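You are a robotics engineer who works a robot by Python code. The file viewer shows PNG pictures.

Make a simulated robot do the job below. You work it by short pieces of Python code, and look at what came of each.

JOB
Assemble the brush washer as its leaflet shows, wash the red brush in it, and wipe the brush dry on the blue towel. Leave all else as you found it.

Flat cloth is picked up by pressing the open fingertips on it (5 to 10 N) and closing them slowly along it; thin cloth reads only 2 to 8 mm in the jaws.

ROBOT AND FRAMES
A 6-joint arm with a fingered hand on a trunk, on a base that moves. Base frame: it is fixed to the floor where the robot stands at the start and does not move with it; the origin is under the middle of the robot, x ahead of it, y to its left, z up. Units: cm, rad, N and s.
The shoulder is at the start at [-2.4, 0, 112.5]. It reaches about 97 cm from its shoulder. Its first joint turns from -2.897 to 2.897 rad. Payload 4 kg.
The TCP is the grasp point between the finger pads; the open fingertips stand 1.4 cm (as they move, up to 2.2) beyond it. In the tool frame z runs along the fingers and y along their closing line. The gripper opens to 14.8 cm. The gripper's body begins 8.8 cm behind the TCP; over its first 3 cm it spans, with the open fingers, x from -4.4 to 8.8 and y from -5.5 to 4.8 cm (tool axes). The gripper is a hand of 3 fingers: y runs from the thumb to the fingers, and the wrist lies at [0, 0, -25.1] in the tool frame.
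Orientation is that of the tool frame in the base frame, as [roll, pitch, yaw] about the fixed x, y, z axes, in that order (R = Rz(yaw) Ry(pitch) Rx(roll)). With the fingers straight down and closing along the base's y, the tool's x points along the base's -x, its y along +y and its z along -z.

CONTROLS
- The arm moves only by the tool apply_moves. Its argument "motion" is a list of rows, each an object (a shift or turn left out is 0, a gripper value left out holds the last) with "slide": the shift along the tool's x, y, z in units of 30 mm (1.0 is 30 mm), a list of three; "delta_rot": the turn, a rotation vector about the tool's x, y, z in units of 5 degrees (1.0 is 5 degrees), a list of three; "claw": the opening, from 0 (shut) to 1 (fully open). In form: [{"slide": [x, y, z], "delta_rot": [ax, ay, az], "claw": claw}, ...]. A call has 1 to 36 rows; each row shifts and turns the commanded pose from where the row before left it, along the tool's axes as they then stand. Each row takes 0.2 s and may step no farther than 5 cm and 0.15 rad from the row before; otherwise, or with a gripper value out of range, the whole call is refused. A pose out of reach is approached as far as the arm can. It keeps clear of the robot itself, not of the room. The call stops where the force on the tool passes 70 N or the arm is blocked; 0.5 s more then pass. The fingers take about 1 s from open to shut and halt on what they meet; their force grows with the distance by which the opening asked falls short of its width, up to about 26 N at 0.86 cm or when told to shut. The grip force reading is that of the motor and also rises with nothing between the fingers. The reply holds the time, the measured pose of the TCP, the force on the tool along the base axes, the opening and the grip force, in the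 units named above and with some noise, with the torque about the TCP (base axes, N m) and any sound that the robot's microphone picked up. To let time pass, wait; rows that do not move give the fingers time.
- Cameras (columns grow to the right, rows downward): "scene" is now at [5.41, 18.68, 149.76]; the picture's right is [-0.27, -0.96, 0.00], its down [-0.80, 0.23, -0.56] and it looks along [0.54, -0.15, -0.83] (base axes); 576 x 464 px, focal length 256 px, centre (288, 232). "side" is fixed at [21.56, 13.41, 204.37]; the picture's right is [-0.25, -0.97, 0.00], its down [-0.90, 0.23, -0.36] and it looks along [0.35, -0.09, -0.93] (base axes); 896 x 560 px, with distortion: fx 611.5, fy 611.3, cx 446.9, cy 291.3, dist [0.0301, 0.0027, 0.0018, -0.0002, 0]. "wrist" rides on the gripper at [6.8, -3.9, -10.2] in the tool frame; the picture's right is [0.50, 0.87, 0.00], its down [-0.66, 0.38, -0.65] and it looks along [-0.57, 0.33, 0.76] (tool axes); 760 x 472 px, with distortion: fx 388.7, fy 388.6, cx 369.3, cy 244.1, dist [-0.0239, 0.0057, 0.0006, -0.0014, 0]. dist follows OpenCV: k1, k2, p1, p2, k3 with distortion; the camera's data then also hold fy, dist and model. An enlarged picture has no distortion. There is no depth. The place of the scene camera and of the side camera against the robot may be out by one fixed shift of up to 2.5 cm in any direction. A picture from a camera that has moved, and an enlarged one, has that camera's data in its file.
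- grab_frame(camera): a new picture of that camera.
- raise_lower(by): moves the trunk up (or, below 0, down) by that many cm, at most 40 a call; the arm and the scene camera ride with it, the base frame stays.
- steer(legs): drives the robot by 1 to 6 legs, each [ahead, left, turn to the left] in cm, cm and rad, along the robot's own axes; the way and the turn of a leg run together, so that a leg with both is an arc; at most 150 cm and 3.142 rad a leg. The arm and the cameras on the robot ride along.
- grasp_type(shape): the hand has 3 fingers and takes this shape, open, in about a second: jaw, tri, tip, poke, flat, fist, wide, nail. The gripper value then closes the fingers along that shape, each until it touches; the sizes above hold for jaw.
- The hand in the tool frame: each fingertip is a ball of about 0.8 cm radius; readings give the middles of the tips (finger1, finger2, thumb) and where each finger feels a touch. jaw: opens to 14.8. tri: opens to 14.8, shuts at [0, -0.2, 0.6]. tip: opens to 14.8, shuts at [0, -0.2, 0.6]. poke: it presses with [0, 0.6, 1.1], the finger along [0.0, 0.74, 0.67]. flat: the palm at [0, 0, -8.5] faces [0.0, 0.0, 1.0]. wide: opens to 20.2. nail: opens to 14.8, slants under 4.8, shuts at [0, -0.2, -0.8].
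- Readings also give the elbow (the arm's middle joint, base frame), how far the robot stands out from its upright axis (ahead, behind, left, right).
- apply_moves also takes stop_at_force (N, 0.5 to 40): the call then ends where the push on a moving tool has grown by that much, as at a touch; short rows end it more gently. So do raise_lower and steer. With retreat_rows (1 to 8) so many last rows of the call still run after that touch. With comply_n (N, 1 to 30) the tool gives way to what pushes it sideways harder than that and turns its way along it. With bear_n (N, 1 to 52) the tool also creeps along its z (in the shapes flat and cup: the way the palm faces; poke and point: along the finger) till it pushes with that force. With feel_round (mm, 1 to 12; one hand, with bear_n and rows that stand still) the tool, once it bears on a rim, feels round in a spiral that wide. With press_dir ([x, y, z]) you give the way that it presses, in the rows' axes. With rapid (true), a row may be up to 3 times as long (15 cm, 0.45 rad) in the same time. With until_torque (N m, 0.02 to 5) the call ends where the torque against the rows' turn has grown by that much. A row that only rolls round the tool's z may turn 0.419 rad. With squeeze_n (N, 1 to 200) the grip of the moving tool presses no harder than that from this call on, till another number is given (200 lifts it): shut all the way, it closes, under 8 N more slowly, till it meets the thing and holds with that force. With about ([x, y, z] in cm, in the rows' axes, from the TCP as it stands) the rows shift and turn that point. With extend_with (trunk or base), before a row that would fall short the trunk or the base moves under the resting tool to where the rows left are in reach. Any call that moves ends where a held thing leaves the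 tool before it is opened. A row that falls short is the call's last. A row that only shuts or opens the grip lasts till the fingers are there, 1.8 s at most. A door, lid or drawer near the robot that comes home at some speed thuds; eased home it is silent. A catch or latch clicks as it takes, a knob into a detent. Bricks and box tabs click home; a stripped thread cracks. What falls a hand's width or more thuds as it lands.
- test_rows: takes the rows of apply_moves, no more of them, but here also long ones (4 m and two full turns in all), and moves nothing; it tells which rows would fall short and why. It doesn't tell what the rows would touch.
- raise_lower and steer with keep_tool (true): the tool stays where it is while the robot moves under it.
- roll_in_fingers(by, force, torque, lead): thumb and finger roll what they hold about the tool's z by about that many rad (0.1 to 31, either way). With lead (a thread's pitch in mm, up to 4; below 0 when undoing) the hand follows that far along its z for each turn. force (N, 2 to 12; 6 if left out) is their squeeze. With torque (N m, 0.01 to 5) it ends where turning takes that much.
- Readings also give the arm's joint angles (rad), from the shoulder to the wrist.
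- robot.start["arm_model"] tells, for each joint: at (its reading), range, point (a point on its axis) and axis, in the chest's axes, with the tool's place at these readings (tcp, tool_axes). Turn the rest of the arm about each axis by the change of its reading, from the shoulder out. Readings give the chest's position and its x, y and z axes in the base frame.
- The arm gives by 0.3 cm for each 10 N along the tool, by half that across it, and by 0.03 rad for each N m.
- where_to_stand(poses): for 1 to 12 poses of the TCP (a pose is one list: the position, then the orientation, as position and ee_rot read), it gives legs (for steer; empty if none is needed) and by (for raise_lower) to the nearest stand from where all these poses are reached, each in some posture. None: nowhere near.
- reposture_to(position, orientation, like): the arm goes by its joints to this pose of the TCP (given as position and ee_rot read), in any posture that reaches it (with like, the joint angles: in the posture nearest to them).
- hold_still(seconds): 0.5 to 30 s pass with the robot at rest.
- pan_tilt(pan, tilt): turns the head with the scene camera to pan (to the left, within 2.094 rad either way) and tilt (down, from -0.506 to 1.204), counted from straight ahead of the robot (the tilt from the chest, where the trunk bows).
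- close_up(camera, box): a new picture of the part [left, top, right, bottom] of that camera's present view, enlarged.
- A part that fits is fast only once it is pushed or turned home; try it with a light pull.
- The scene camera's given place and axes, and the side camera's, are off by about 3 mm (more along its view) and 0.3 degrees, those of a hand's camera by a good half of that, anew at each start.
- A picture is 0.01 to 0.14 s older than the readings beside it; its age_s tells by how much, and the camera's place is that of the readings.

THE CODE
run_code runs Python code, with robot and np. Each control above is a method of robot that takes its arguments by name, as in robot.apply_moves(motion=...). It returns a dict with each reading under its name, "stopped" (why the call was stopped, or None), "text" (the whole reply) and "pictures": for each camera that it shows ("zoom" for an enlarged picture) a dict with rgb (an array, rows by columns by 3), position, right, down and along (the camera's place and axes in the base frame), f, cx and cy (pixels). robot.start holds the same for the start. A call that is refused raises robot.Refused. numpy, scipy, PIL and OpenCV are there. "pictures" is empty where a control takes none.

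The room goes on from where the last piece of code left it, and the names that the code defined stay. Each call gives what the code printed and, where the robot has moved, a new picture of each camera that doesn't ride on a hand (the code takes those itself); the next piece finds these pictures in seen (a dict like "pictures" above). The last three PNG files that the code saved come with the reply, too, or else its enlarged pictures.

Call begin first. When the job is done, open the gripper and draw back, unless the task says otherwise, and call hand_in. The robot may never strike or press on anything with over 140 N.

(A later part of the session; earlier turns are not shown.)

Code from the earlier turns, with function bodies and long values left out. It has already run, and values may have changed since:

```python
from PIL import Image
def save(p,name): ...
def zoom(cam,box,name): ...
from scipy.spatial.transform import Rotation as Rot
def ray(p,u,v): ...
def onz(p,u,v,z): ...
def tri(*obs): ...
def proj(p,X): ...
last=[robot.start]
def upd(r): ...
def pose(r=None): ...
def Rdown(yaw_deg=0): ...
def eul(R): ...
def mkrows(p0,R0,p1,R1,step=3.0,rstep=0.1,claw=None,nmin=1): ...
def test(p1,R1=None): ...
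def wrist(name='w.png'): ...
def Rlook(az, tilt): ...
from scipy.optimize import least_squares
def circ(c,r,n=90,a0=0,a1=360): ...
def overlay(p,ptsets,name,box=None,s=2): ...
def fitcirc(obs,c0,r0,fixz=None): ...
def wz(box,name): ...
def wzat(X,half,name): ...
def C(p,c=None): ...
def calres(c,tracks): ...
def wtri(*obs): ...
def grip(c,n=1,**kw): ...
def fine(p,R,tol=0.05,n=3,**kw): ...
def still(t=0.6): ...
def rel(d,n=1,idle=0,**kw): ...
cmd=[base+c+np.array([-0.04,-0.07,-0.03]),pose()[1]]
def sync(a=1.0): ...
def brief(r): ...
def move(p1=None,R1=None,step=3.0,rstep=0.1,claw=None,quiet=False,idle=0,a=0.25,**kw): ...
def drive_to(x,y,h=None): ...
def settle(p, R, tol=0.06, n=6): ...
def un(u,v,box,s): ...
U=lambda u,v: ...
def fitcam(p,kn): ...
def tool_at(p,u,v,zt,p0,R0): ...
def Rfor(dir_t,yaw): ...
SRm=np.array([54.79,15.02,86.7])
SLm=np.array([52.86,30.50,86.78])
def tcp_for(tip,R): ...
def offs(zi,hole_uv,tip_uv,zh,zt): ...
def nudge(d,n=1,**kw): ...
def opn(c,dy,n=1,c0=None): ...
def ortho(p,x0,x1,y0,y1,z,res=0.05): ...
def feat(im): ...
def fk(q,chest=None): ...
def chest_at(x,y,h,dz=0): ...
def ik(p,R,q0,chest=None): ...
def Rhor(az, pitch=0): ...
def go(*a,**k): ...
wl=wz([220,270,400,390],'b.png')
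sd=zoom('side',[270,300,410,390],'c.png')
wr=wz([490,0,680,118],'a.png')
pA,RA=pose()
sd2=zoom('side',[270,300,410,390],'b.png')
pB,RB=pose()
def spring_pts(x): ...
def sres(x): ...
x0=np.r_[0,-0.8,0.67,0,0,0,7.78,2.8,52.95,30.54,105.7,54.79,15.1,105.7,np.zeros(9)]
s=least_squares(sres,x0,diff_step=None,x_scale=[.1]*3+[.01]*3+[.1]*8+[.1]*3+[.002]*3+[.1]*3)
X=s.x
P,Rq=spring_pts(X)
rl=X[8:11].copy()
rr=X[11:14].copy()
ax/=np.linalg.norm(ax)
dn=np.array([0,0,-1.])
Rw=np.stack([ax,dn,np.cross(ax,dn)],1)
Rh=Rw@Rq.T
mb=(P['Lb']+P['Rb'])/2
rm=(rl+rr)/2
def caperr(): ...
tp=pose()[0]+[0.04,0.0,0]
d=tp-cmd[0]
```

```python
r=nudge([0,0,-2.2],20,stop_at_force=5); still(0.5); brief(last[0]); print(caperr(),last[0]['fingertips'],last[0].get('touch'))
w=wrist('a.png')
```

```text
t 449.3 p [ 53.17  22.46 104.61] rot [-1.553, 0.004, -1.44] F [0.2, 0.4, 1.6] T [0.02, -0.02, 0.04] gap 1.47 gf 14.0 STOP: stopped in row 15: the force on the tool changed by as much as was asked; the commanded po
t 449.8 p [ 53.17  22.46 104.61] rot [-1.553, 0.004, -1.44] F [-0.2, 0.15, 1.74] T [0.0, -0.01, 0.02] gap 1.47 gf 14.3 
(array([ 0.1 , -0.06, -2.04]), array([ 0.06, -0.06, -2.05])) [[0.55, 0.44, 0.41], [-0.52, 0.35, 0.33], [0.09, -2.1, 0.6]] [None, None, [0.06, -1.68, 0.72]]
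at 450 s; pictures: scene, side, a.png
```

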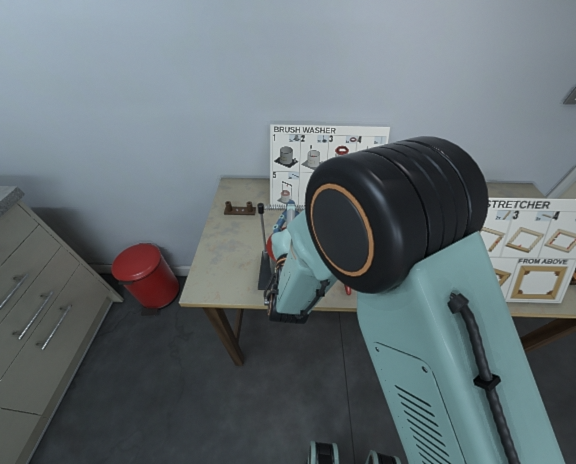

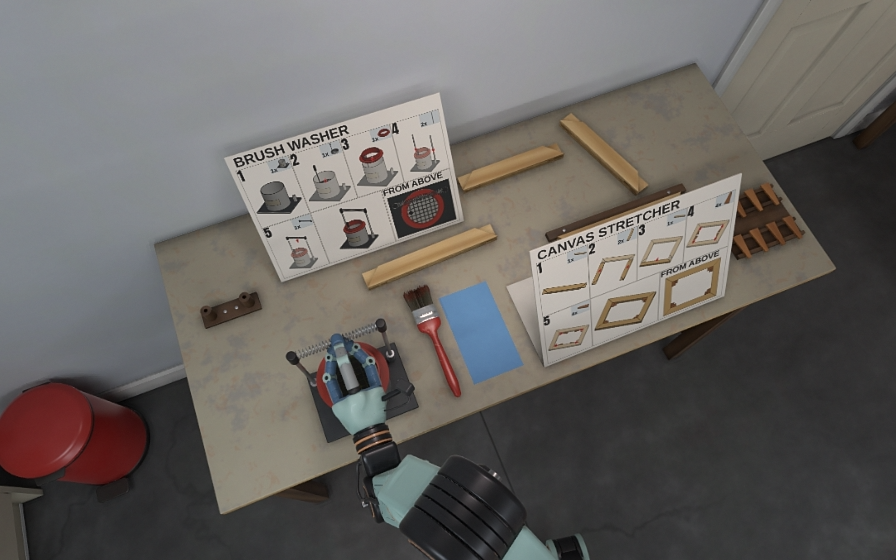

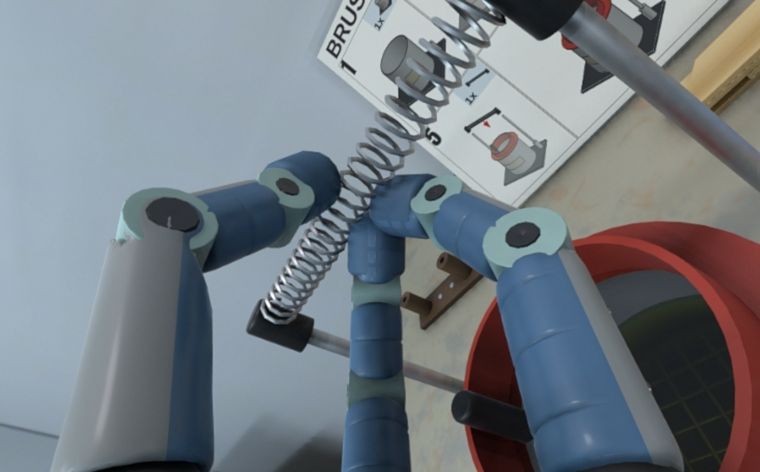

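```python
r=nudge([0,0,-0.6],8,stop_at_force=7); still(0.5); brief(last[0]); print(caperr(),last[0]['fingertips'])
w=wrist('a.png')
r=upd(robot.apply_moves(motion=[{'claw':0.16},{'claw':0.22},{'claw':0.3},{},{},{}])); brief(r); print(r['fingertips'],r.get('touch'))
r=nudge(-Rh[:,2]*4+[0,0,0.6],6,stop_at_force=4)
w=wrist('b.png')
```

```text
t 452.0 p [ 53.05  22.56 104.58] rot [-1.548, 0.007, -1.442] F [-0.3, 0.4, 3.0] T [-0.02, -0.05, 0.02] gap 1.47 gf 13.7 STOP: stopped in row 8: the force on the tool changed by as much as was asked; the commanded pos
t 452.5 p [ 53.06  22.56 104.58] rot [-1.548, 0.007, -1.442] F [0.45, -0.07, 3.58] T [-0.04, -0.04, 0.01] gap 1.47 gf 13.8 
(array([ 0.01,  0.05, -2.04]), array([-0.07,  0.04, -2.1 ])) [[0.53, 0.17, 0.39], [-0.47, 0.19, 0.37], [-0.11, -2.26, 0.71]]
t 455.5 p [ 53.06  22.57 104.58] rot [-1.55, 0.005, -1.442] F [-0.12, -0.13, 1.42] T [-0.01, 0.0, -0.02] gap 4.4 gf 0.0 
[[2.61, 1.49, 0.61], [-2.68, 1.48, 0.5], [-0.03, -3.0, 0.56]] None
t 457.6 p [ 49.14  21.98 104.95] rot [-1.55, 0.005, -1.442] F [0.5, 0.2, 0.2] T [-0.01, -0.02, 0.01] gap 4.4 gf 0.0
at 458 s; pictures: scene, side, a.png, b.png
```

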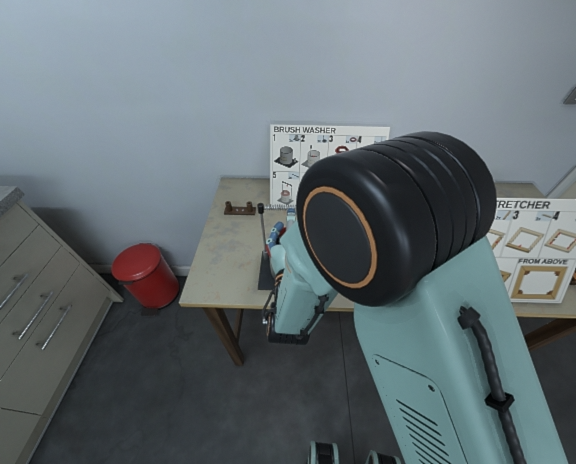

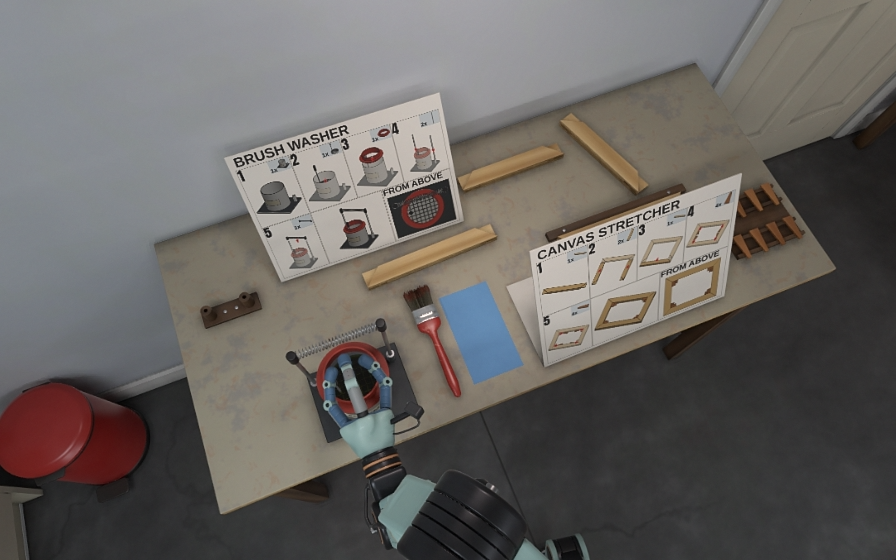

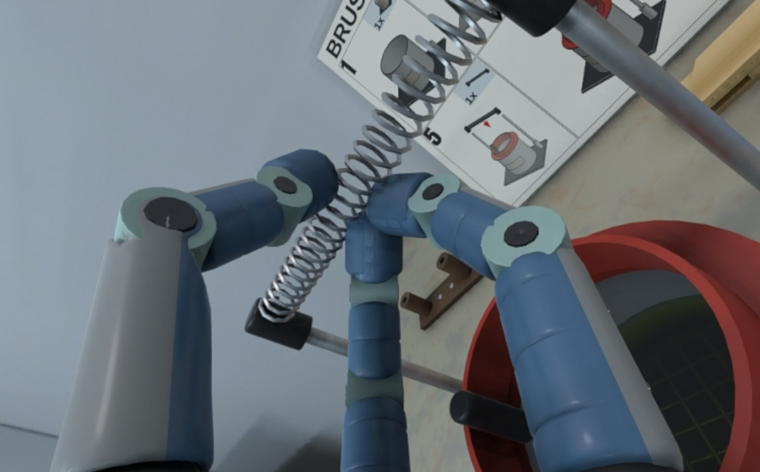

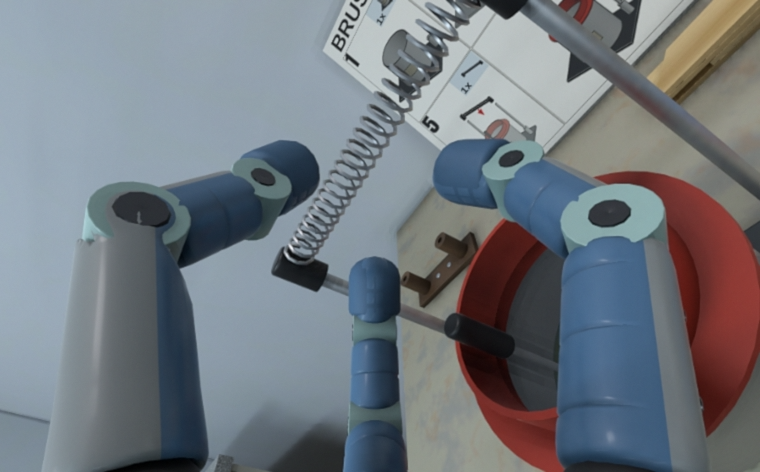

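```python
go([48,22,110],Rh,step=1.5)
go([50,23,118],Rh,step=2)
go([52,24,120],Rhor(7,35),rstep=0.1)
go([50,24,121],Rhor(7,75),rstep=0.1)
go([48,20,121],Rdown(60),rstep=0.12)
grip(1.0)
go([42,20,116],Rdown(-23),rstep=0.14); still()
fA=wrist('a.png')
go([46,3,106],Rdown(-23),rstep=0.14); still()
bA=wrist('b.png')
```

```text
t 458.8 p [ 48.04  22.09 109.92] rot [-1.558, -0.002, -1.435] F [-0.8, 0.1, 0.4] T [0.0, -0.01, 0.01] gap 4.4 gf 0.0 
t 460.2 p [ 50.15  23.   118.13] rot [-1.558, -0.002, -1.435] F [-0.1, -0.4, 1.0] T [0.0, 0.0, -0.02] gap 4.4 gf 0.2 
t 462.1 p [ 51.97  24.16 119.87] rot [-2.184, -0.004, -1.442] F [0.5, -0.1, -1.0] T [0.0, 0.02, 0.02] gap 4.4 gf 0.0 
t 463.8 p [ 50.03  24.19 120.81] rot [-2.888, -0.001, -1.445] F [-0.3, -0.4, 0.5] T [0.02, -0.01, 0.0] gap 4.4 gf 0.1 
t 465.4 p [ 48.09  19.99 120.98] rot [3.141, 0.0, -2.099] F [0.6, 0.6, 0.0] T [0.01, 0.04, 0.01] gap 4.4 gf 0.0 
t 466.7 p [ 48.1   19.93 120.88] rot [3.139, 0.001, -2.097] F [0.03, 0.04, 0.02] T [0.0, 0.0, 0.03] gap 14.76 gf 0.0 
   tips [[7.12, 4.05, 0.52], [-7.1, 4.1, 0.61], [0.0, -8.26, 0.68]] {}
t 469.3 p [ 41.87  19.92 116.11] rot [-3.138, 0.001, 2.736] F [0.3, 0.1, 0.4] T [-0.02, -0.03, 0.0] gap 14.69 gf 0.0 
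t 471.8 p [ 45.96   2.98 106.09] rot [-3.141, -0.002, 2.74] F [0.5, 0.1, 0.2] T [-0.02, -0.03, -0.01] gap 14.69 gf 0.0
at 472 s; pictures: scene, side, a.png, b.png
```

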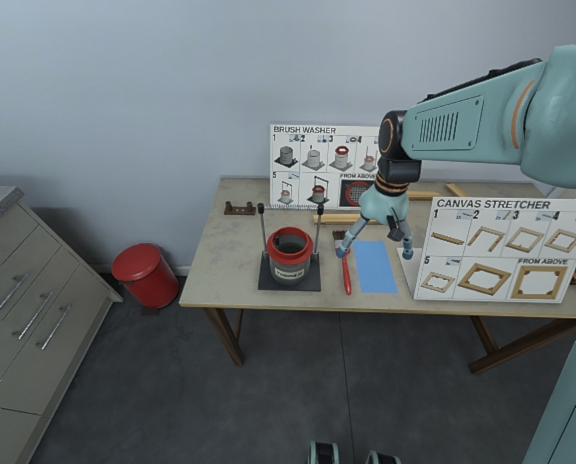

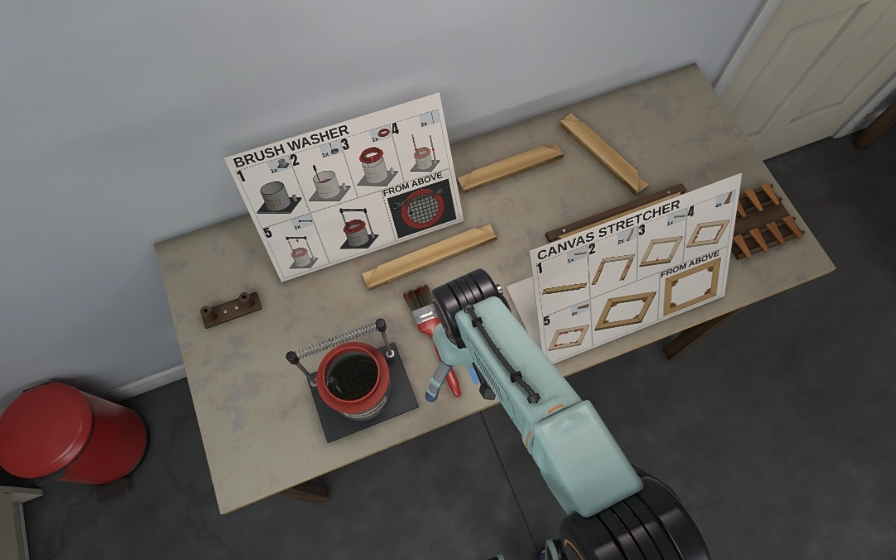

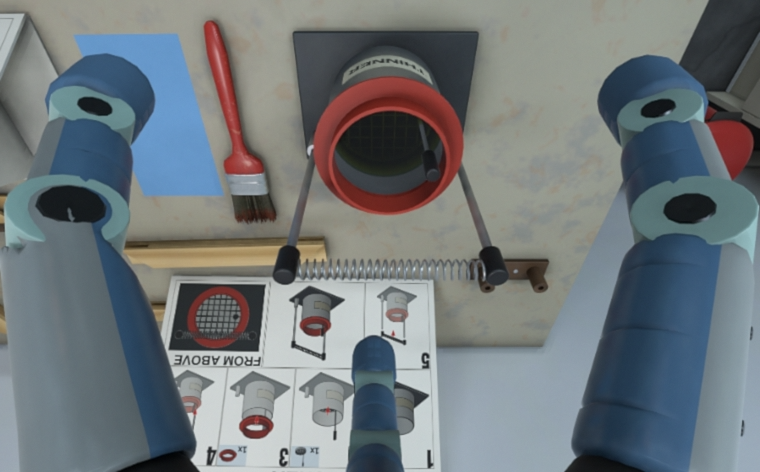

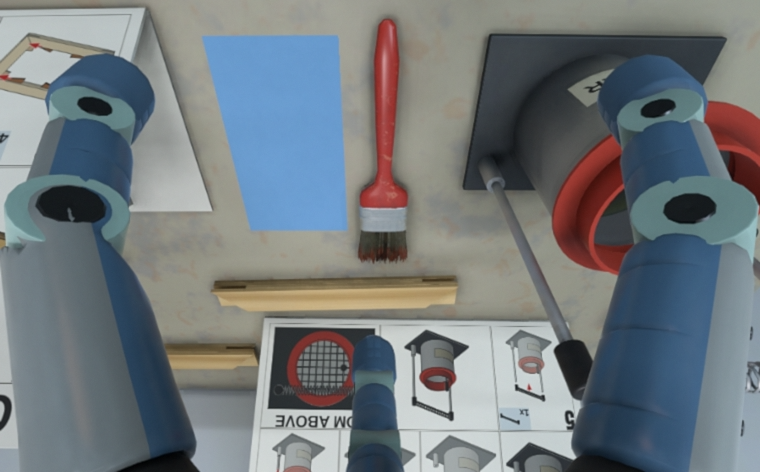

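```python
bAz=wzat([56,5,82.7],135,'a.png')
grip(0.6,2)
go([55,1.5,104],Rdown(55),rstep=0.14)
go([55,1.5,99],Rdown(55),step=2); still()
bB=wrist('b.png')
Image.fromarray(np.hstack([ortho(C(bA),41,72,-12,12,82.8,0.04),ortho(C(bB),41,72,-2,12,82.8,0.04)])).save('c.png')
```

```text
t 474.1 p [ 45.95   3.01 106.12] rot [-3.14, -0.002, 2.74] F [0.09, -0.06, 0.13] T [0.01, -0.02, -0.01] gap 8.93 gf 0.2 
   tips [[4.59, 2.62, 0.54], [-4.53, 2.67, 0.63], [0.02, -5.26, 0.63]] {}
t 476.5 p [ 55.19   1.37 104.15] rot [3.136, -0.004, -2.177] F [-0.1, 0.3, 0.8] T [-0.01, 0.05, 0.02] gap 8.93 gf 0.1 
t 477.5 p [54.92  1.55 99.16] rot [-3.14, 0.003, -2.18] F [0.3, 0.6, 0.0] T [0.0, -0.02, 0.01] gap 8.93 gf 0.0
at 478 s; pictures: scene, side, a.png, b.png, c.png
```

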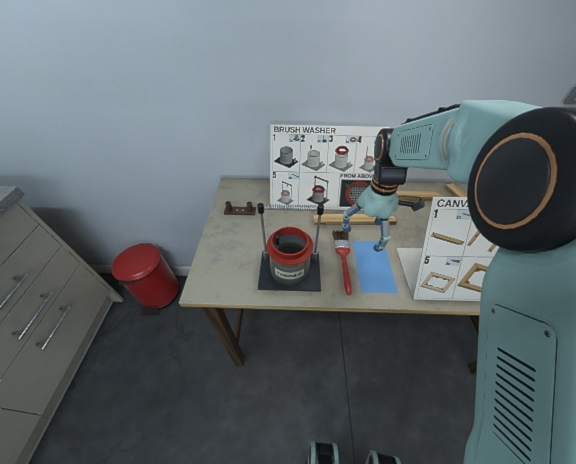

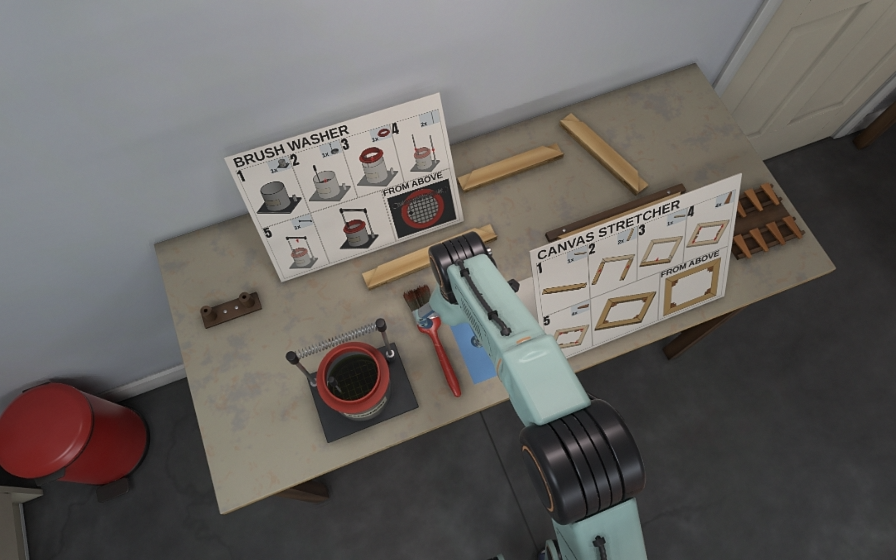

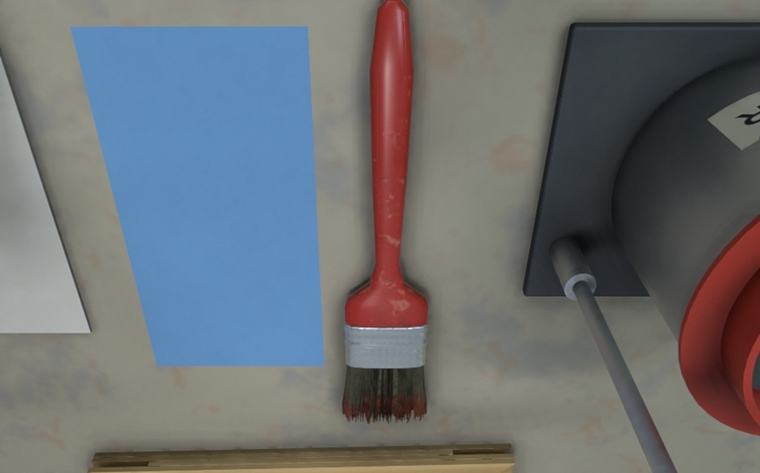

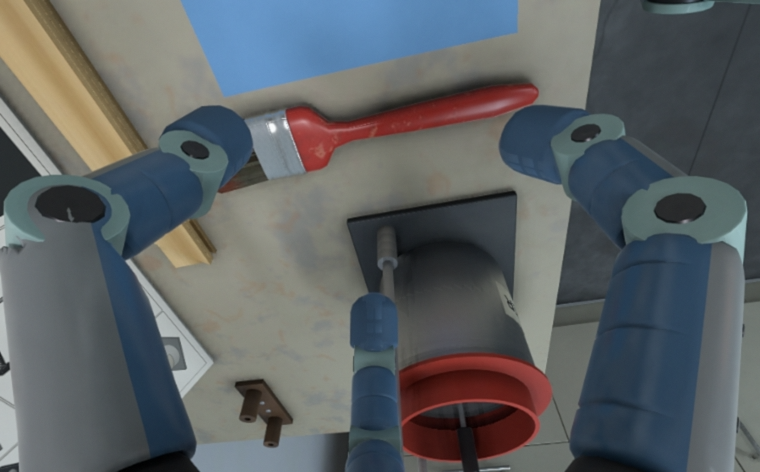

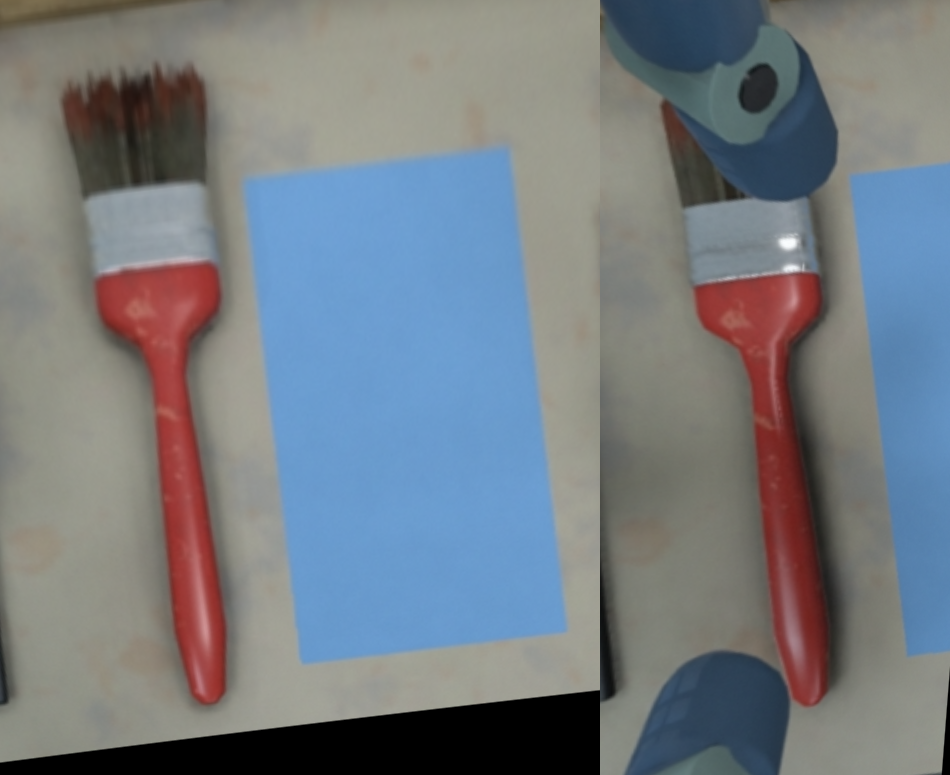

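```python
go([52,3,108],Rdown(30),rstep=0.14)
r=upd(robot.pan_tilt(pan=2.05,tilt=0.8)); L1=robot.grab_frame(camera='scene')['pictures']['scene']; save(L1,'a.png')
r=upd(robot.pan_tilt(pan=1.2,tilt=0.9)); L2=robot.grab_frame(camera='scene')['pictures']['scene']; save(L2,'b.png')
r=upd(robot.pan_tilt(pan=0.1,tilt=0.95))
BE=np.array([43.85,3.7,82.82]); bd=np.array([np.cos(np.radians(6.6)),np.sin(np.radians(6.6)),0])
print('table edge',onz(C(bB),600,0,82.1),onz(C(bB),553,330,82.1))
for (x,y,h) in [(-8,36,0),(-2,40,0),(-12,28,0),(-10,-28,0),(0,-35,0)]:
    ch=chest_at(x,y,h); sgn=1 if y>3 else -1
    q=np.array([0.6*sgn,0.2,0,1.6,0,1.2,2.4*sgn]); out=[]
    for pit,p in [(90,(42,3,112)),(60,(42,3,105)),(45,(40,3,100)),(30,(38,3,95)),(15,(36,3,90)),(0,(36.5,3,82.8)),(0,(30,2.2,82.8))]:
        q,c,ok=ik(np.array(p),Rhor(6.6,pit),q,ch); out.append((np.round(q,2).tolist(),ok,round(c,2)))
    print((x,y)); [print('   ',o) for o in out]
```

```text
t 479.3 p [ 52.19   2.95 108.2 ] rot [-3.137, 0.001, -2.624] F [0.5, -0.8, 0.0] T [0.04, 0.03, -0.01] gap 8.93 gf 0.0 
table edge [40.77 -1.5  82.1 ] [36.56 31.44 82.1 ]
(-8, 36)
    ([0.6, 0.59, 0.0, 1.02, 0.08, 1.42, 2.42], True, np.float64(0.0))
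    ([0.74, 0.43, 0.0, 1.65, 0.74, 0.74, 1.81], True, np.float64(0.0))
    ([0.84, 0.48, 0.0, 1.9, 1.44, 0.7, 1.04], True, np.float64(0.0))
    ([0.92, 0.65, 0.0, 2.02, 1.88, 0.98, 0.47], True, np.float64(0.0))
    ([0.98, 0.91, 0.0, 2.01, 2.02, 1.34, 0.19], True, np.float64(0.0))
    ([0.95, 1.27, 0.0, 1.77, 2.08, 1.65, 0.07], True, np.float64(0.0))
    ([1.09, 1.28, 0.0, 1.84, 1.94, 1.7, 0.0], True, np.float64(0.0))
(-2, 40)
    ([0.71, 0.52, 0.0, 1.17, 0.09, 1.35, 2.3], True, np.float64(0.0))
    ([0.88, 0.41, 0.0, 1.7, 0.78, 0.8, 1.64], True, np.float64(0.0))
    ([0.99, 0.48, 0.0, 1.92, 1.37, 0.8, 0.97], True, np.float64(0.0))
    ([1.08, 0.67, 0.0, 2.01, 1.74, 1.05, 0.48], True, np.float64(0.0))
    ([1.14, 0.94, 0.0, 1.98, 1.85, 1.37, 0.2], True, np.float64(0.0))
    ([1.11, 1.3, 0.0, 1.74, 1.93, 1.67, 0.09], True, np.float64(0.0))
    ([1.26, 1.31, 0.0, 1.78, 1.78, 1.69, 0.04], True, np.float64(0.0))
(-12, 28)
    ([0.44, 0.58, 0.0, 1.04, 0.06, 1.41, 2.58], True, np.float64(0.0))
    ([0.57, 0.38, 0.0, 1.7, 0.69, 0.63, 1.98], True, np.float64(0.0))
    ([0.65, 0.42, 0.0, 1.98, 1.6, 0.57, 1.01], True, np.float64(0.0))
    ([0.72, 0.59, 0.0, 2.13, 2.11, 0.92, 0.37], True, np.float64(0.0))
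    ([0.78, 0.87, 0.0, 2.13, 2.23, 1.36, 0.09], True, np.float64(0.0))
    ([0.76, 1.24, 0.0, 1.89, 2.27, 1.7, -0.01], True, np.float64(0.0))
    ([0.89, 1.26, 0.0, 1.99, 2.12, 1.76, -0.11], True, np.float64(0.0))
(-10, -28)
    ([-0.55, 0.61, 0.0, 0.98, -0.07, 1.44, -2.7], True, np.float64(0.0))
    ([-0.64, 0.38, 0.0, 1.71, -0.63, 0.56, -2.16], True, np.float64(0.0))
    ([-0.71, 0.41, 0.0, 2.0, -1.74, 0.48, -1.0], True, np.float64(0.0))
    ([-0.77, 0.58, 0.0, 2.16, -2.31, 0.88, -0.33], True, np.float64(0.0))
    ([-0.82, 0.87, 0.0, 2.17, -2.42, 1.36, -0.08], True, np.float64(0.0))
    ([-0.79, 1.25, 0.0, 1.93, -2.46, 1.73, 0.0], True, np.float64(0.0))
    ([-0.91, 1.27, 0.0, 2.05, -2.32, 1.83, 0.11], True, np.float64(0.0))
(0, -35)
    ([-0.75, 0.49, 0.0, 1.23, -0.09, 1.33, -2.49], True, np.float64(0.0))
    ([-0.89, 0.34, 0.0, 1.81, -0.79, 0.66, -1.81], True, np.float64(0.0))
    ([-0.99, 0.41, 0.0, 2.05, -1.59, 0.66, -0.93], True, np.float64(0.0))
    ([-1.07, 0.61, 0.0, 2.17, -2.01, 1.0, -0.37], True, np.float64(0.0))
    ([-1.14, 0.91, 0.0, 2.14, -2.1, 1.39, -0.09], True, np.float64(0.0))
    ([-1.1, 1.28, 0.0, 1.9, -2.15, 1.73, 0.02], True, np.float64(0.0))
    ([-1.25, 1.3, 0.0, 1.98, -1.99, 1.76, 0.11], True, np.float64(0.0))
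at 485 s; pictures: scene, side, a.png, b.png
```

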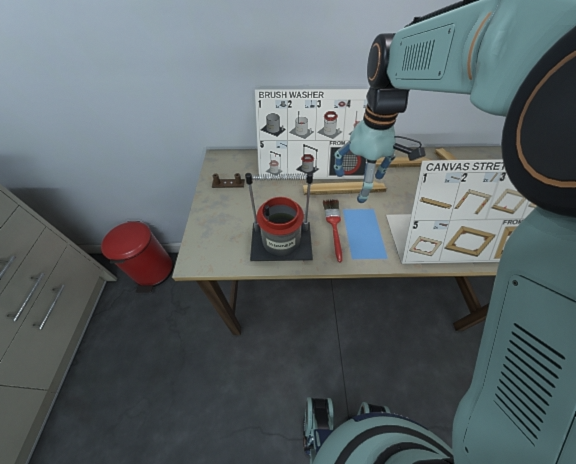

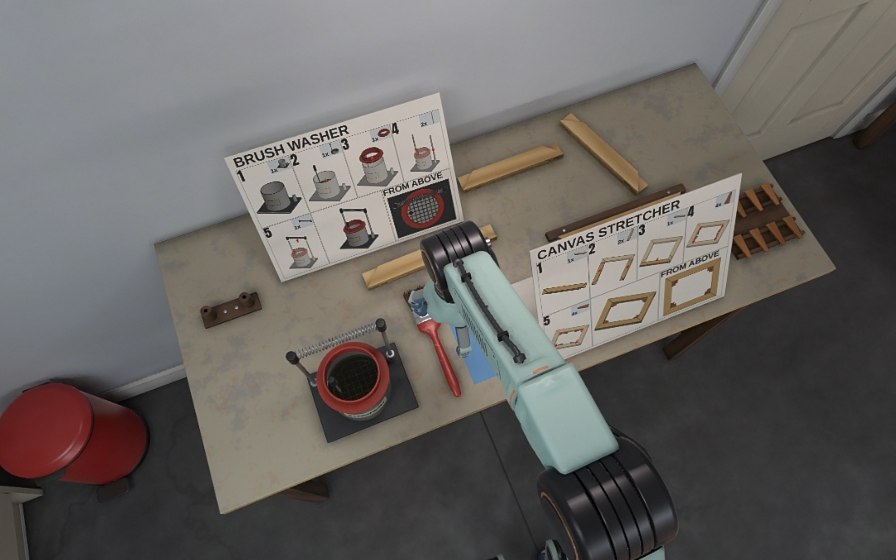

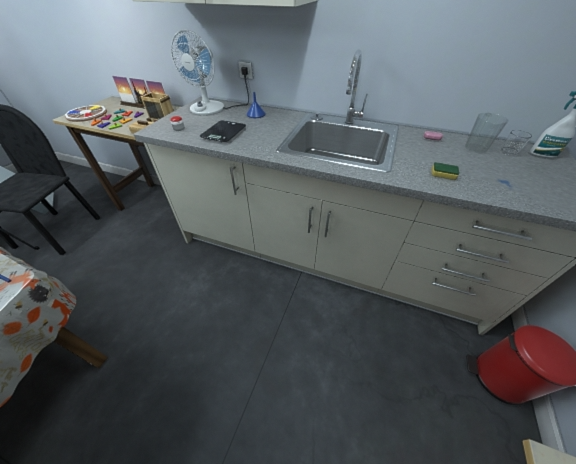

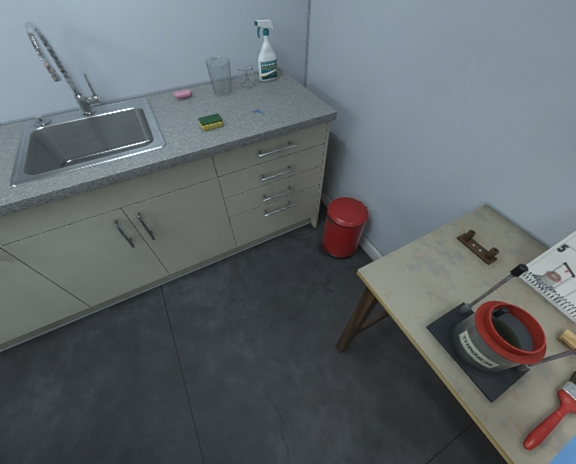

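```python
Rb=Rdown(6.6)
gp=BE+bd*8.3; Gb=np.array([gp[0],gp[1],83.8])+Rb@np.array([0,0.6,0]); print(Gb)
grip(0.33,3)
go([Gb[0],Gb[1],98],Rb,step=2)
go([Gb[0],Gb[1],87],Rb,step=2,stop_at_force=5)
go(Gb,Rb,step=0.5,stop_at_force=4); still(0.5)
w1=wrist('a.png')
r=grip(0.24,4,squeeze_n=4); r=grip(0.17,5,squeeze_n=4)
w2=wrist('b.png')
```

```text
[52.03  5.25 83.8 ]
t 486.4 p [ 52.2    2.96 108.15] rot [-3.137, -0.001, -2.619] F [-0.08, 0.01, -0.23] T [-0.01, 0.01, 0.0] gap 4.91 gf 0.0 
   tips [[2.79, 1.6, 0.58], [-2.82, 1.57, 0.61], [-0.04, -3.32, 0.62]] {}
t 488.0 p [52.02  5.26 97.9 ] rot [3.14, 0.0, -3.028] F [0.3, -0.2, -0.1] T [0.0, -0.02, 0.0] gap 4.91 gf 0.1 
t 492.8 p [51.98  5.25 86.91] rot [3.139, -0.001, -3.024] F [0.1, -0.3, -0.7] T [0.03, 0.0, -0.01] gap 4.91 gf 0.1 
t 494.6 p [51.98  5.25 83.82] rot [3.139, -0.001, -3.024] F [-0.3, 0.4, -0.3] T [0.04, -0.01, -0.02] gap 4.91 gf 0.1 
t 496.4 p [51.98  5.25 83.83] rot [3.139, -0.001, -3.024] F [-0.04, 0.0, -0.02] T [0.01, 0.02, -0.01] gap 3.39 gf 0.1 
   tips [[2.3, 1.26, 0.6], [-2.2, 1.28, 0.62], [0.03, -2.65, 0.64]] {}
t 498.4 p [51.99  5.2  83.85] rot [3.139, -0.001, -3.024] F [-0.05, 0.2, 1.37] T [0.0, 0.0, 0.01] gap 2.29 gf 0.5 
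   tips [[1.38, 1.04, 0.47], [-1.61, 1.01, 0.49], [-0.04, -1.95, 0.61]] {'touch': [[1.43, 0.38, 0.9], [-1.59, 0.37, 0.86], [-0.02, -1.26, 0.9]]}
at 498 s; pictures: scene, side, a.png, b.png
```

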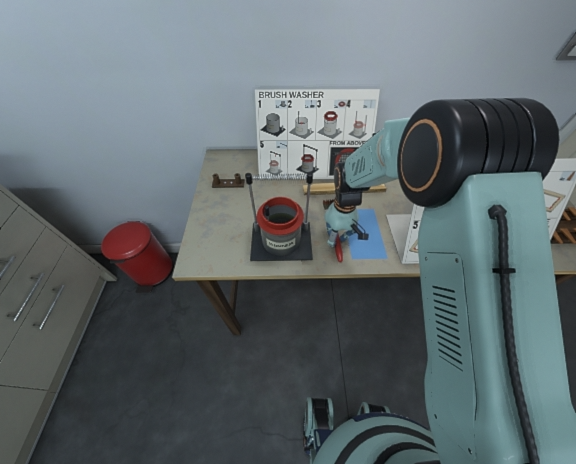

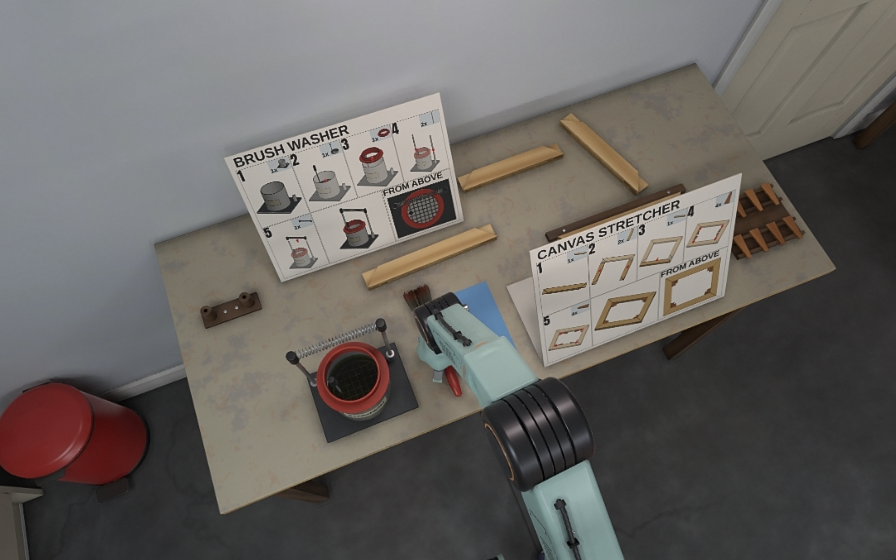

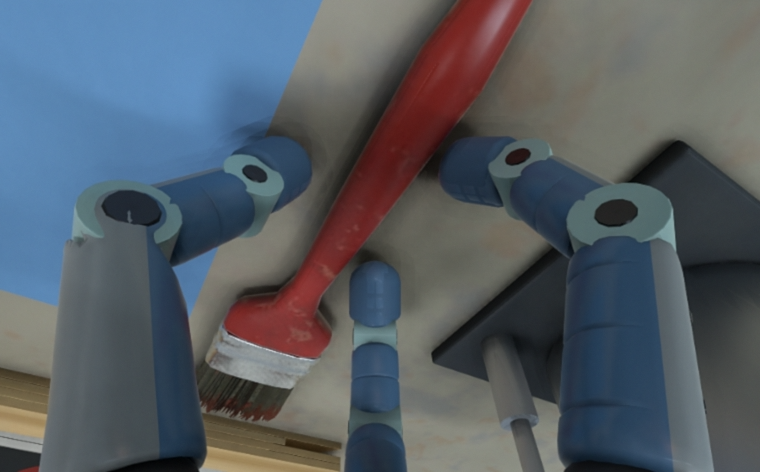

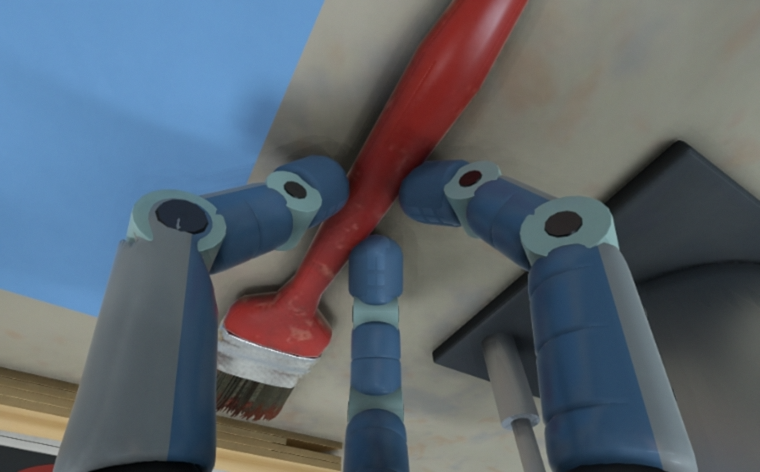

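```python
r=grip(0.24,3); r=nudge([0,0,-0.22],2,stop_at_force=3)
r=grip(0.145,5,squeeze_n=5)
r=nudge(-bd*4,10,stop_at_force=5); print(r['fingertips'],r.get('touch')); w1=wrist('a.png')
```

```text
t 499.8 p [52.02  5.32 83.84] rot [3.139, -0.001, -3.024] F [0.05, 0.18, 0.39] T [-0.03, 0.03, -0.01] gap 3.4 gf 0.1 
   tips [[2.25, 1.3, 0.61], [-2.21, 1.33, 0.69], [-0.04, -2.59, 0.6]] {}
t 500.5 p [51.99  5.14 83.62] rot [3.139, -0.001, -3.024] F [0.1, 0.3, 0.1] T [0.0, -0.02, 0.0] gap 3.4 gf 0.0 
t 502.2 p [51.99  5.14 83.62] rot [3.139, -0.001, -3.024] F [-0.11, -0.18, 0.01] T [0.03, -0.01, -0.03] gap 2.22 gf 1.4 
   tips [[1.47, 0.87, 0.48], [-1.44, 0.93, 0.48], [0.02, -2.02, 0.63]] {'touch': [[1.46, 0.29, 0.66], [-1.4, 0.34, 0.69], [0.01, -1.44, 0.57]]}
t 504.6 p [48.12  4.82 83.62] rot [3.139, -0.001, -3.024] F [0.3, 0.2, -0.1] T [0.02, -0.01, 0.03] gap 2.31 gf 4.4 
[[1.47, 0.87, 0.48], [-1.44, 0.93, 0.48], [0.02, -2.02, 0.63]] [[1.49, 0.39, 0.65], [-1.39, 0.25, 0.56], [-0.07, -1.44, 0.71]]
at 505 s; pictures: scene, side, a.png
```

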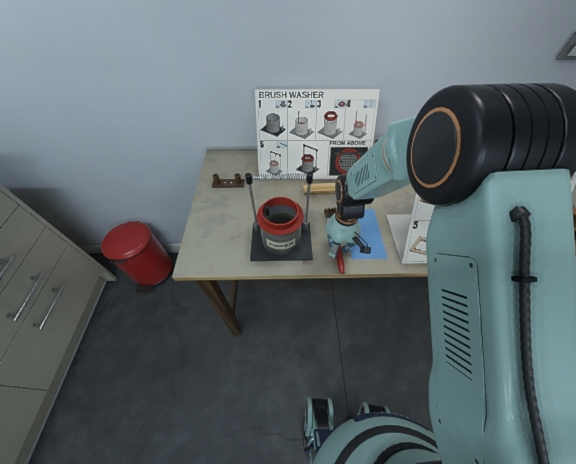

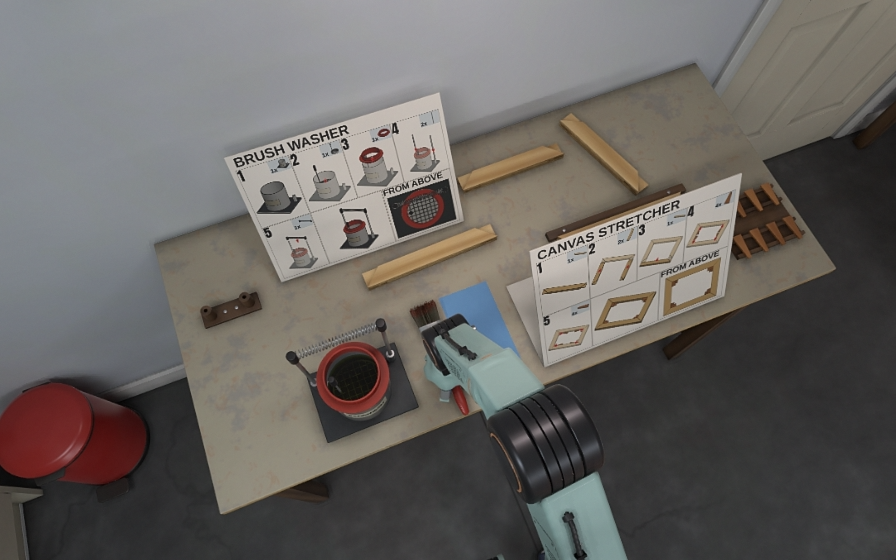

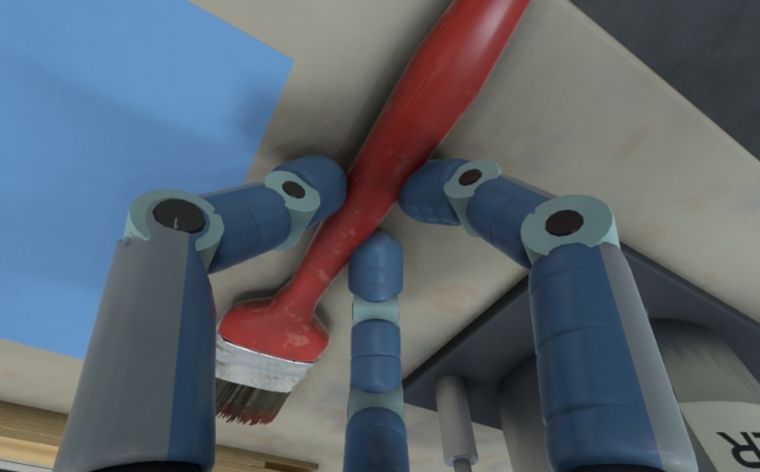

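```python
r=nudge(-bd*6.7,14,stop_at_force=5); w1=wrist('a.png'); Gb2=pose()[0]
r=upd(robot.apply_moves(motion=[{'claw':0.2},{'claw':0.26},{'claw':0.33},{},{}])); brief(r)
go(cmd[0]+[0,0,5],step=1)
go([32,-1,98],Rb,step=2); grip(0.6,3); still()
b2=wrist('b.png')
Image.fromarray(ortho(C(b2),30,61,-6,12,82.8,0.04)).save('c.png')
```

```text
t 507.9 p [41.51  3.99 83.57] rot [3.139, -0.001, -3.024] F [-0.5, 0.4, 0.3] T [0.0, 0.01, 0.03] gap 2.31 gf 4.4 
t 509.9 p [41.51  4.   83.58] rot [3.139, -0.001, -3.024] F [0.1, -0.04, -0.14] T [-0.01, 0.0, 0.01] gap 4.8 gf 0.0 
t 511.3 p [41.45  3.9  88.54] rot [3.139, 0.001, -3.024] F [0.3, 0.3, 0.1] T [-0.02, -0.02, 0.01] gap 4.8 gf 0.0 
t 513.4 p [31.9  -1.1  98.02] rot [-3.138, 0.003, -3.024] F [-0.2, -0.7, 0.2] T [0.0, 0.0, -0.02] gap 4.8 gf 0.1 
t 514.5 p [31.9  -1.1  98.02] rot [-3.138, 0.003, -3.024] F [0.22, -0.28, -0.05] T [0.0, 0.03, 0.01] gap 8.86 gf 0.1 
   tips [[4.5, 2.62, 0.56], [-4.49, 2.59, 0.65], [0.01, -5.29, 0.64]] {}
at 515 s; pictures: scene, side, a.png, b.png, c.png
```

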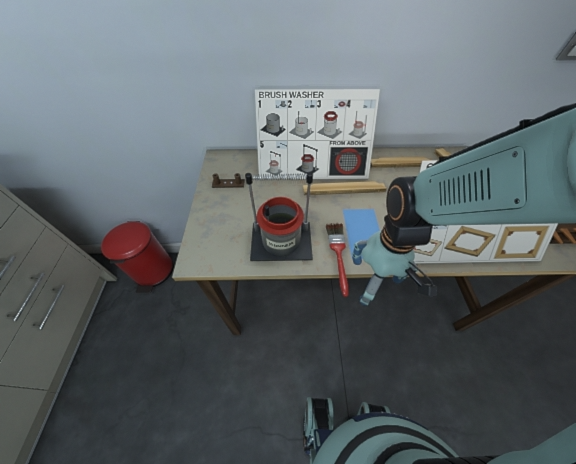

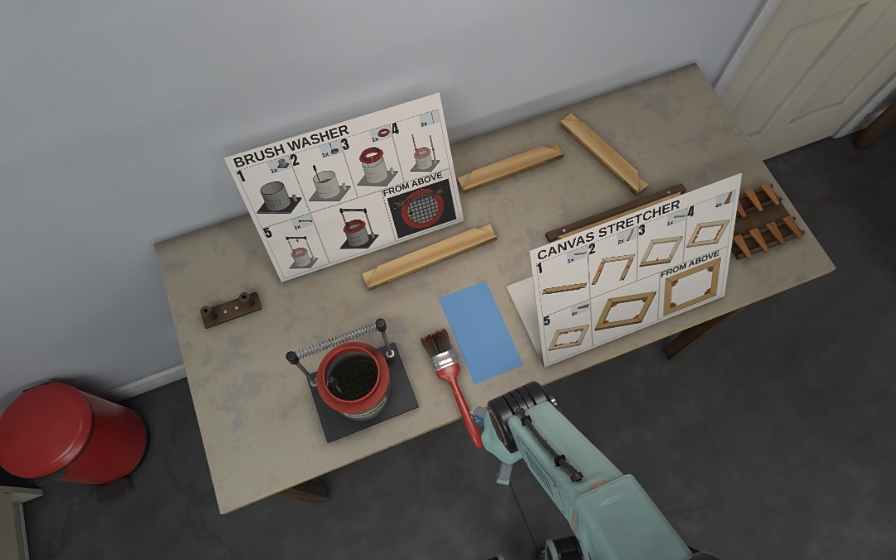

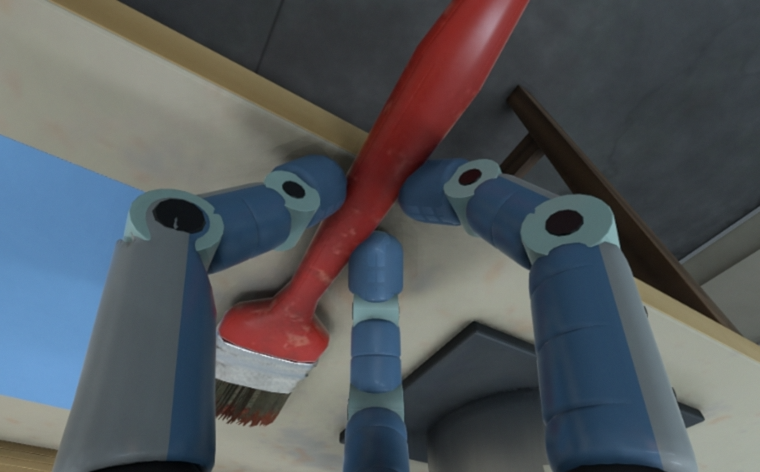

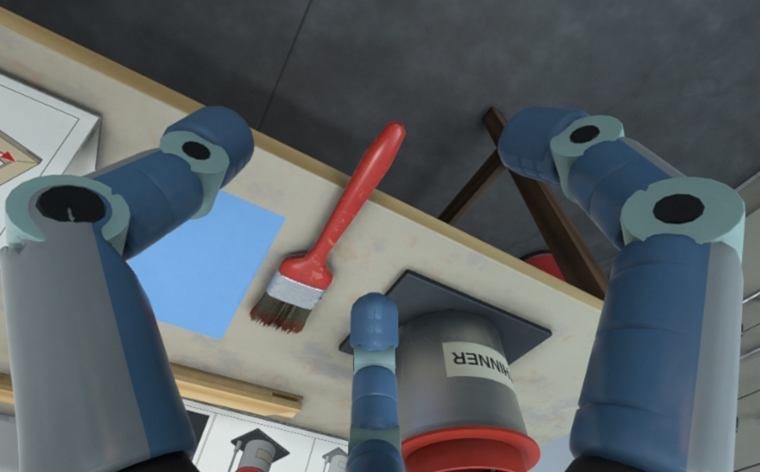

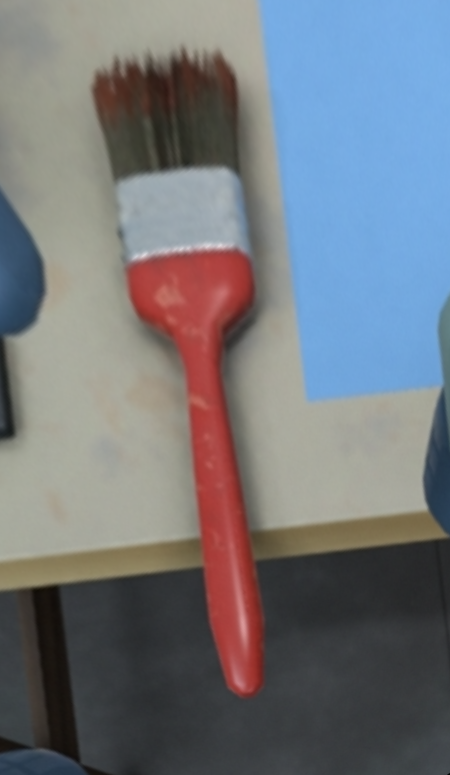

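```python
BE2=np.array([33.15,2.2,82.8])
go([33,-3,116],Rdown(-60),rstep=0.14)
drive_to(-5,36,0.0)
r=upd(robot.pan_tilt(pan=-0.55,tilt=0.95))
go([32,15,114],Rdown(-170),rstep=0.14)
go([34,2,110],Rdown(-263.4),rstep=0.14); print(last[0]['joint angles'])
go([33,2,103],Rhor(6.6,55),rstep=0.1)
test([30,1.8,95],Rhor(6.6,20))
go([30,1.8,95],Rhor(6.6,20),rstep=0.08); print(last[0]['joint angles'])
test(BE2-bd*6+[0,0,3],Rhor(6.6,0))
```

```text
t 517.4 p [ 33.03  -2.87 116.18] rot [3.141, 0.007, 2.092] F [0.6, -0.4, 0.3] T [-0.01, -0.01, -0.01] gap 8.86 gf 0.0 
t 521.7 p [ 27.98  38.89 116.2 ] rot [3.14, 0.004, 2.096] F [0.5, 0.5, 0.1] T [0.01, -0.03, 0.0] gap 8.86 gf 0.0 
robot [-4.97, 36.26, 0.006]
t 526.6 p [ 31.97  14.99 113.93] rot [3.137, 0.002, 0.173] F [-0.8, -0.4, 0.4] T [-0.01, -0.01, -0.01] gap 8.87 gf 0.2 
t 529.5 p [ 34.08   2.01 110.15] rot [3.139, 0.001, -1.454] F [-0.7, 0.3, 0.4] T [-0.02, 0.01, 0.02] gap 8.87 gf 0.1 
[0.742, 0.372, 0.0, 1.473, 0.096, 1.204, 2.26]
t 531.4 p [ 32.94   2.04 102.84] rot [-2.531, -0.004, -1.453] F [-0.3, 0.2, 0.8] T [-0.02, 0.02, 0.02] gap 8.87 gf 0.1 
every row is in reach
fingertips at the last pose, as now bent (base frame): [[30.2, -2.7, 92.5], [29.2, 6.3, 92.5], [32.4, 2.1, 99.9]]
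t 533.4 p [29.98  1.95 95.11] rot [-1.915, -0.002, -1.46] F [0.2, 0.1, -0.3] T [0.02, 0.03, 0.01] gap 8.87 gf 0.0 
[1.192, 0.73, 0.0, 2.166, 1.791, 1.297, 0.23]
every row is in reach
fingertips at the last pose, as now bent (base frame): [[28.3, -3.0, 83.1], [27.2, 6.0, 83.2], [27.8, 1.5, 90.9]]
at 533 s; pictures: scene, side
```

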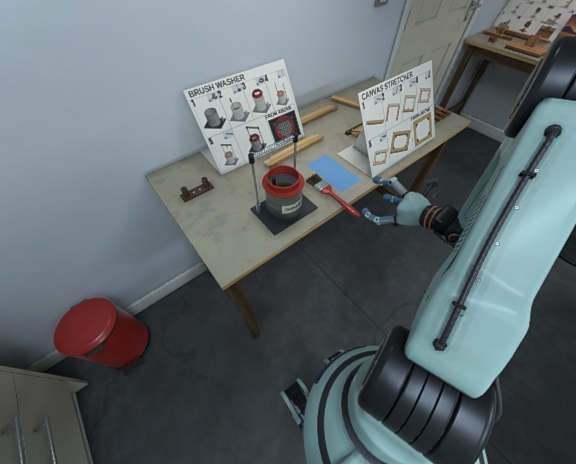

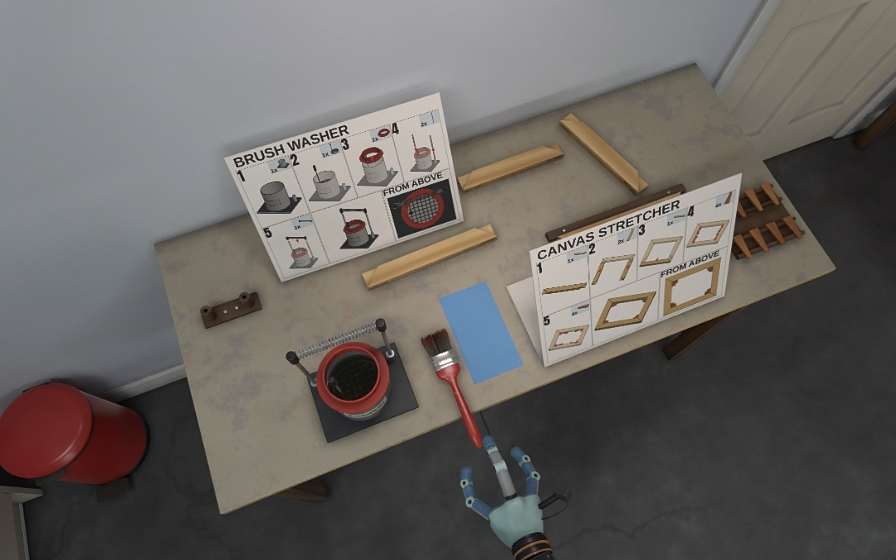

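```python
Rg=Rhor(6.8,0)
go(BE2-bd*5+[0,0,4],Rg,rstep=0.08,step=2)
go(BE2-bd*3.5,Rg,step=1.5); still()
e1=wrist('a.png')
end,e=wtri((b2,399,126),(e1,*proj(C(e1),BE2)[0])); 
overlay(C(e1),[[BE2+bd*t for t in np.arange(0,26,1.0)]],'b.png',[200,100,620,400],2.5)
```

```text
t 535.0 p [28.15  1.76 86.92] rot [-1.571, 0.001, -1.452] F [-0.6, -0.9, 0.1] T [-0.03, 0.01, 0.03] gap 8.87 gf 0.0 
t 536.0 p [29.69  1.87 82.69] rot [-1.57, 0.0, -1.451] F [0.3, -0.1, 0.3] T [-0.04, 0.03, -0.01] gap 8.87 gf 0.0
at 537 s; pictures: scene, side, a.png, b.png
```

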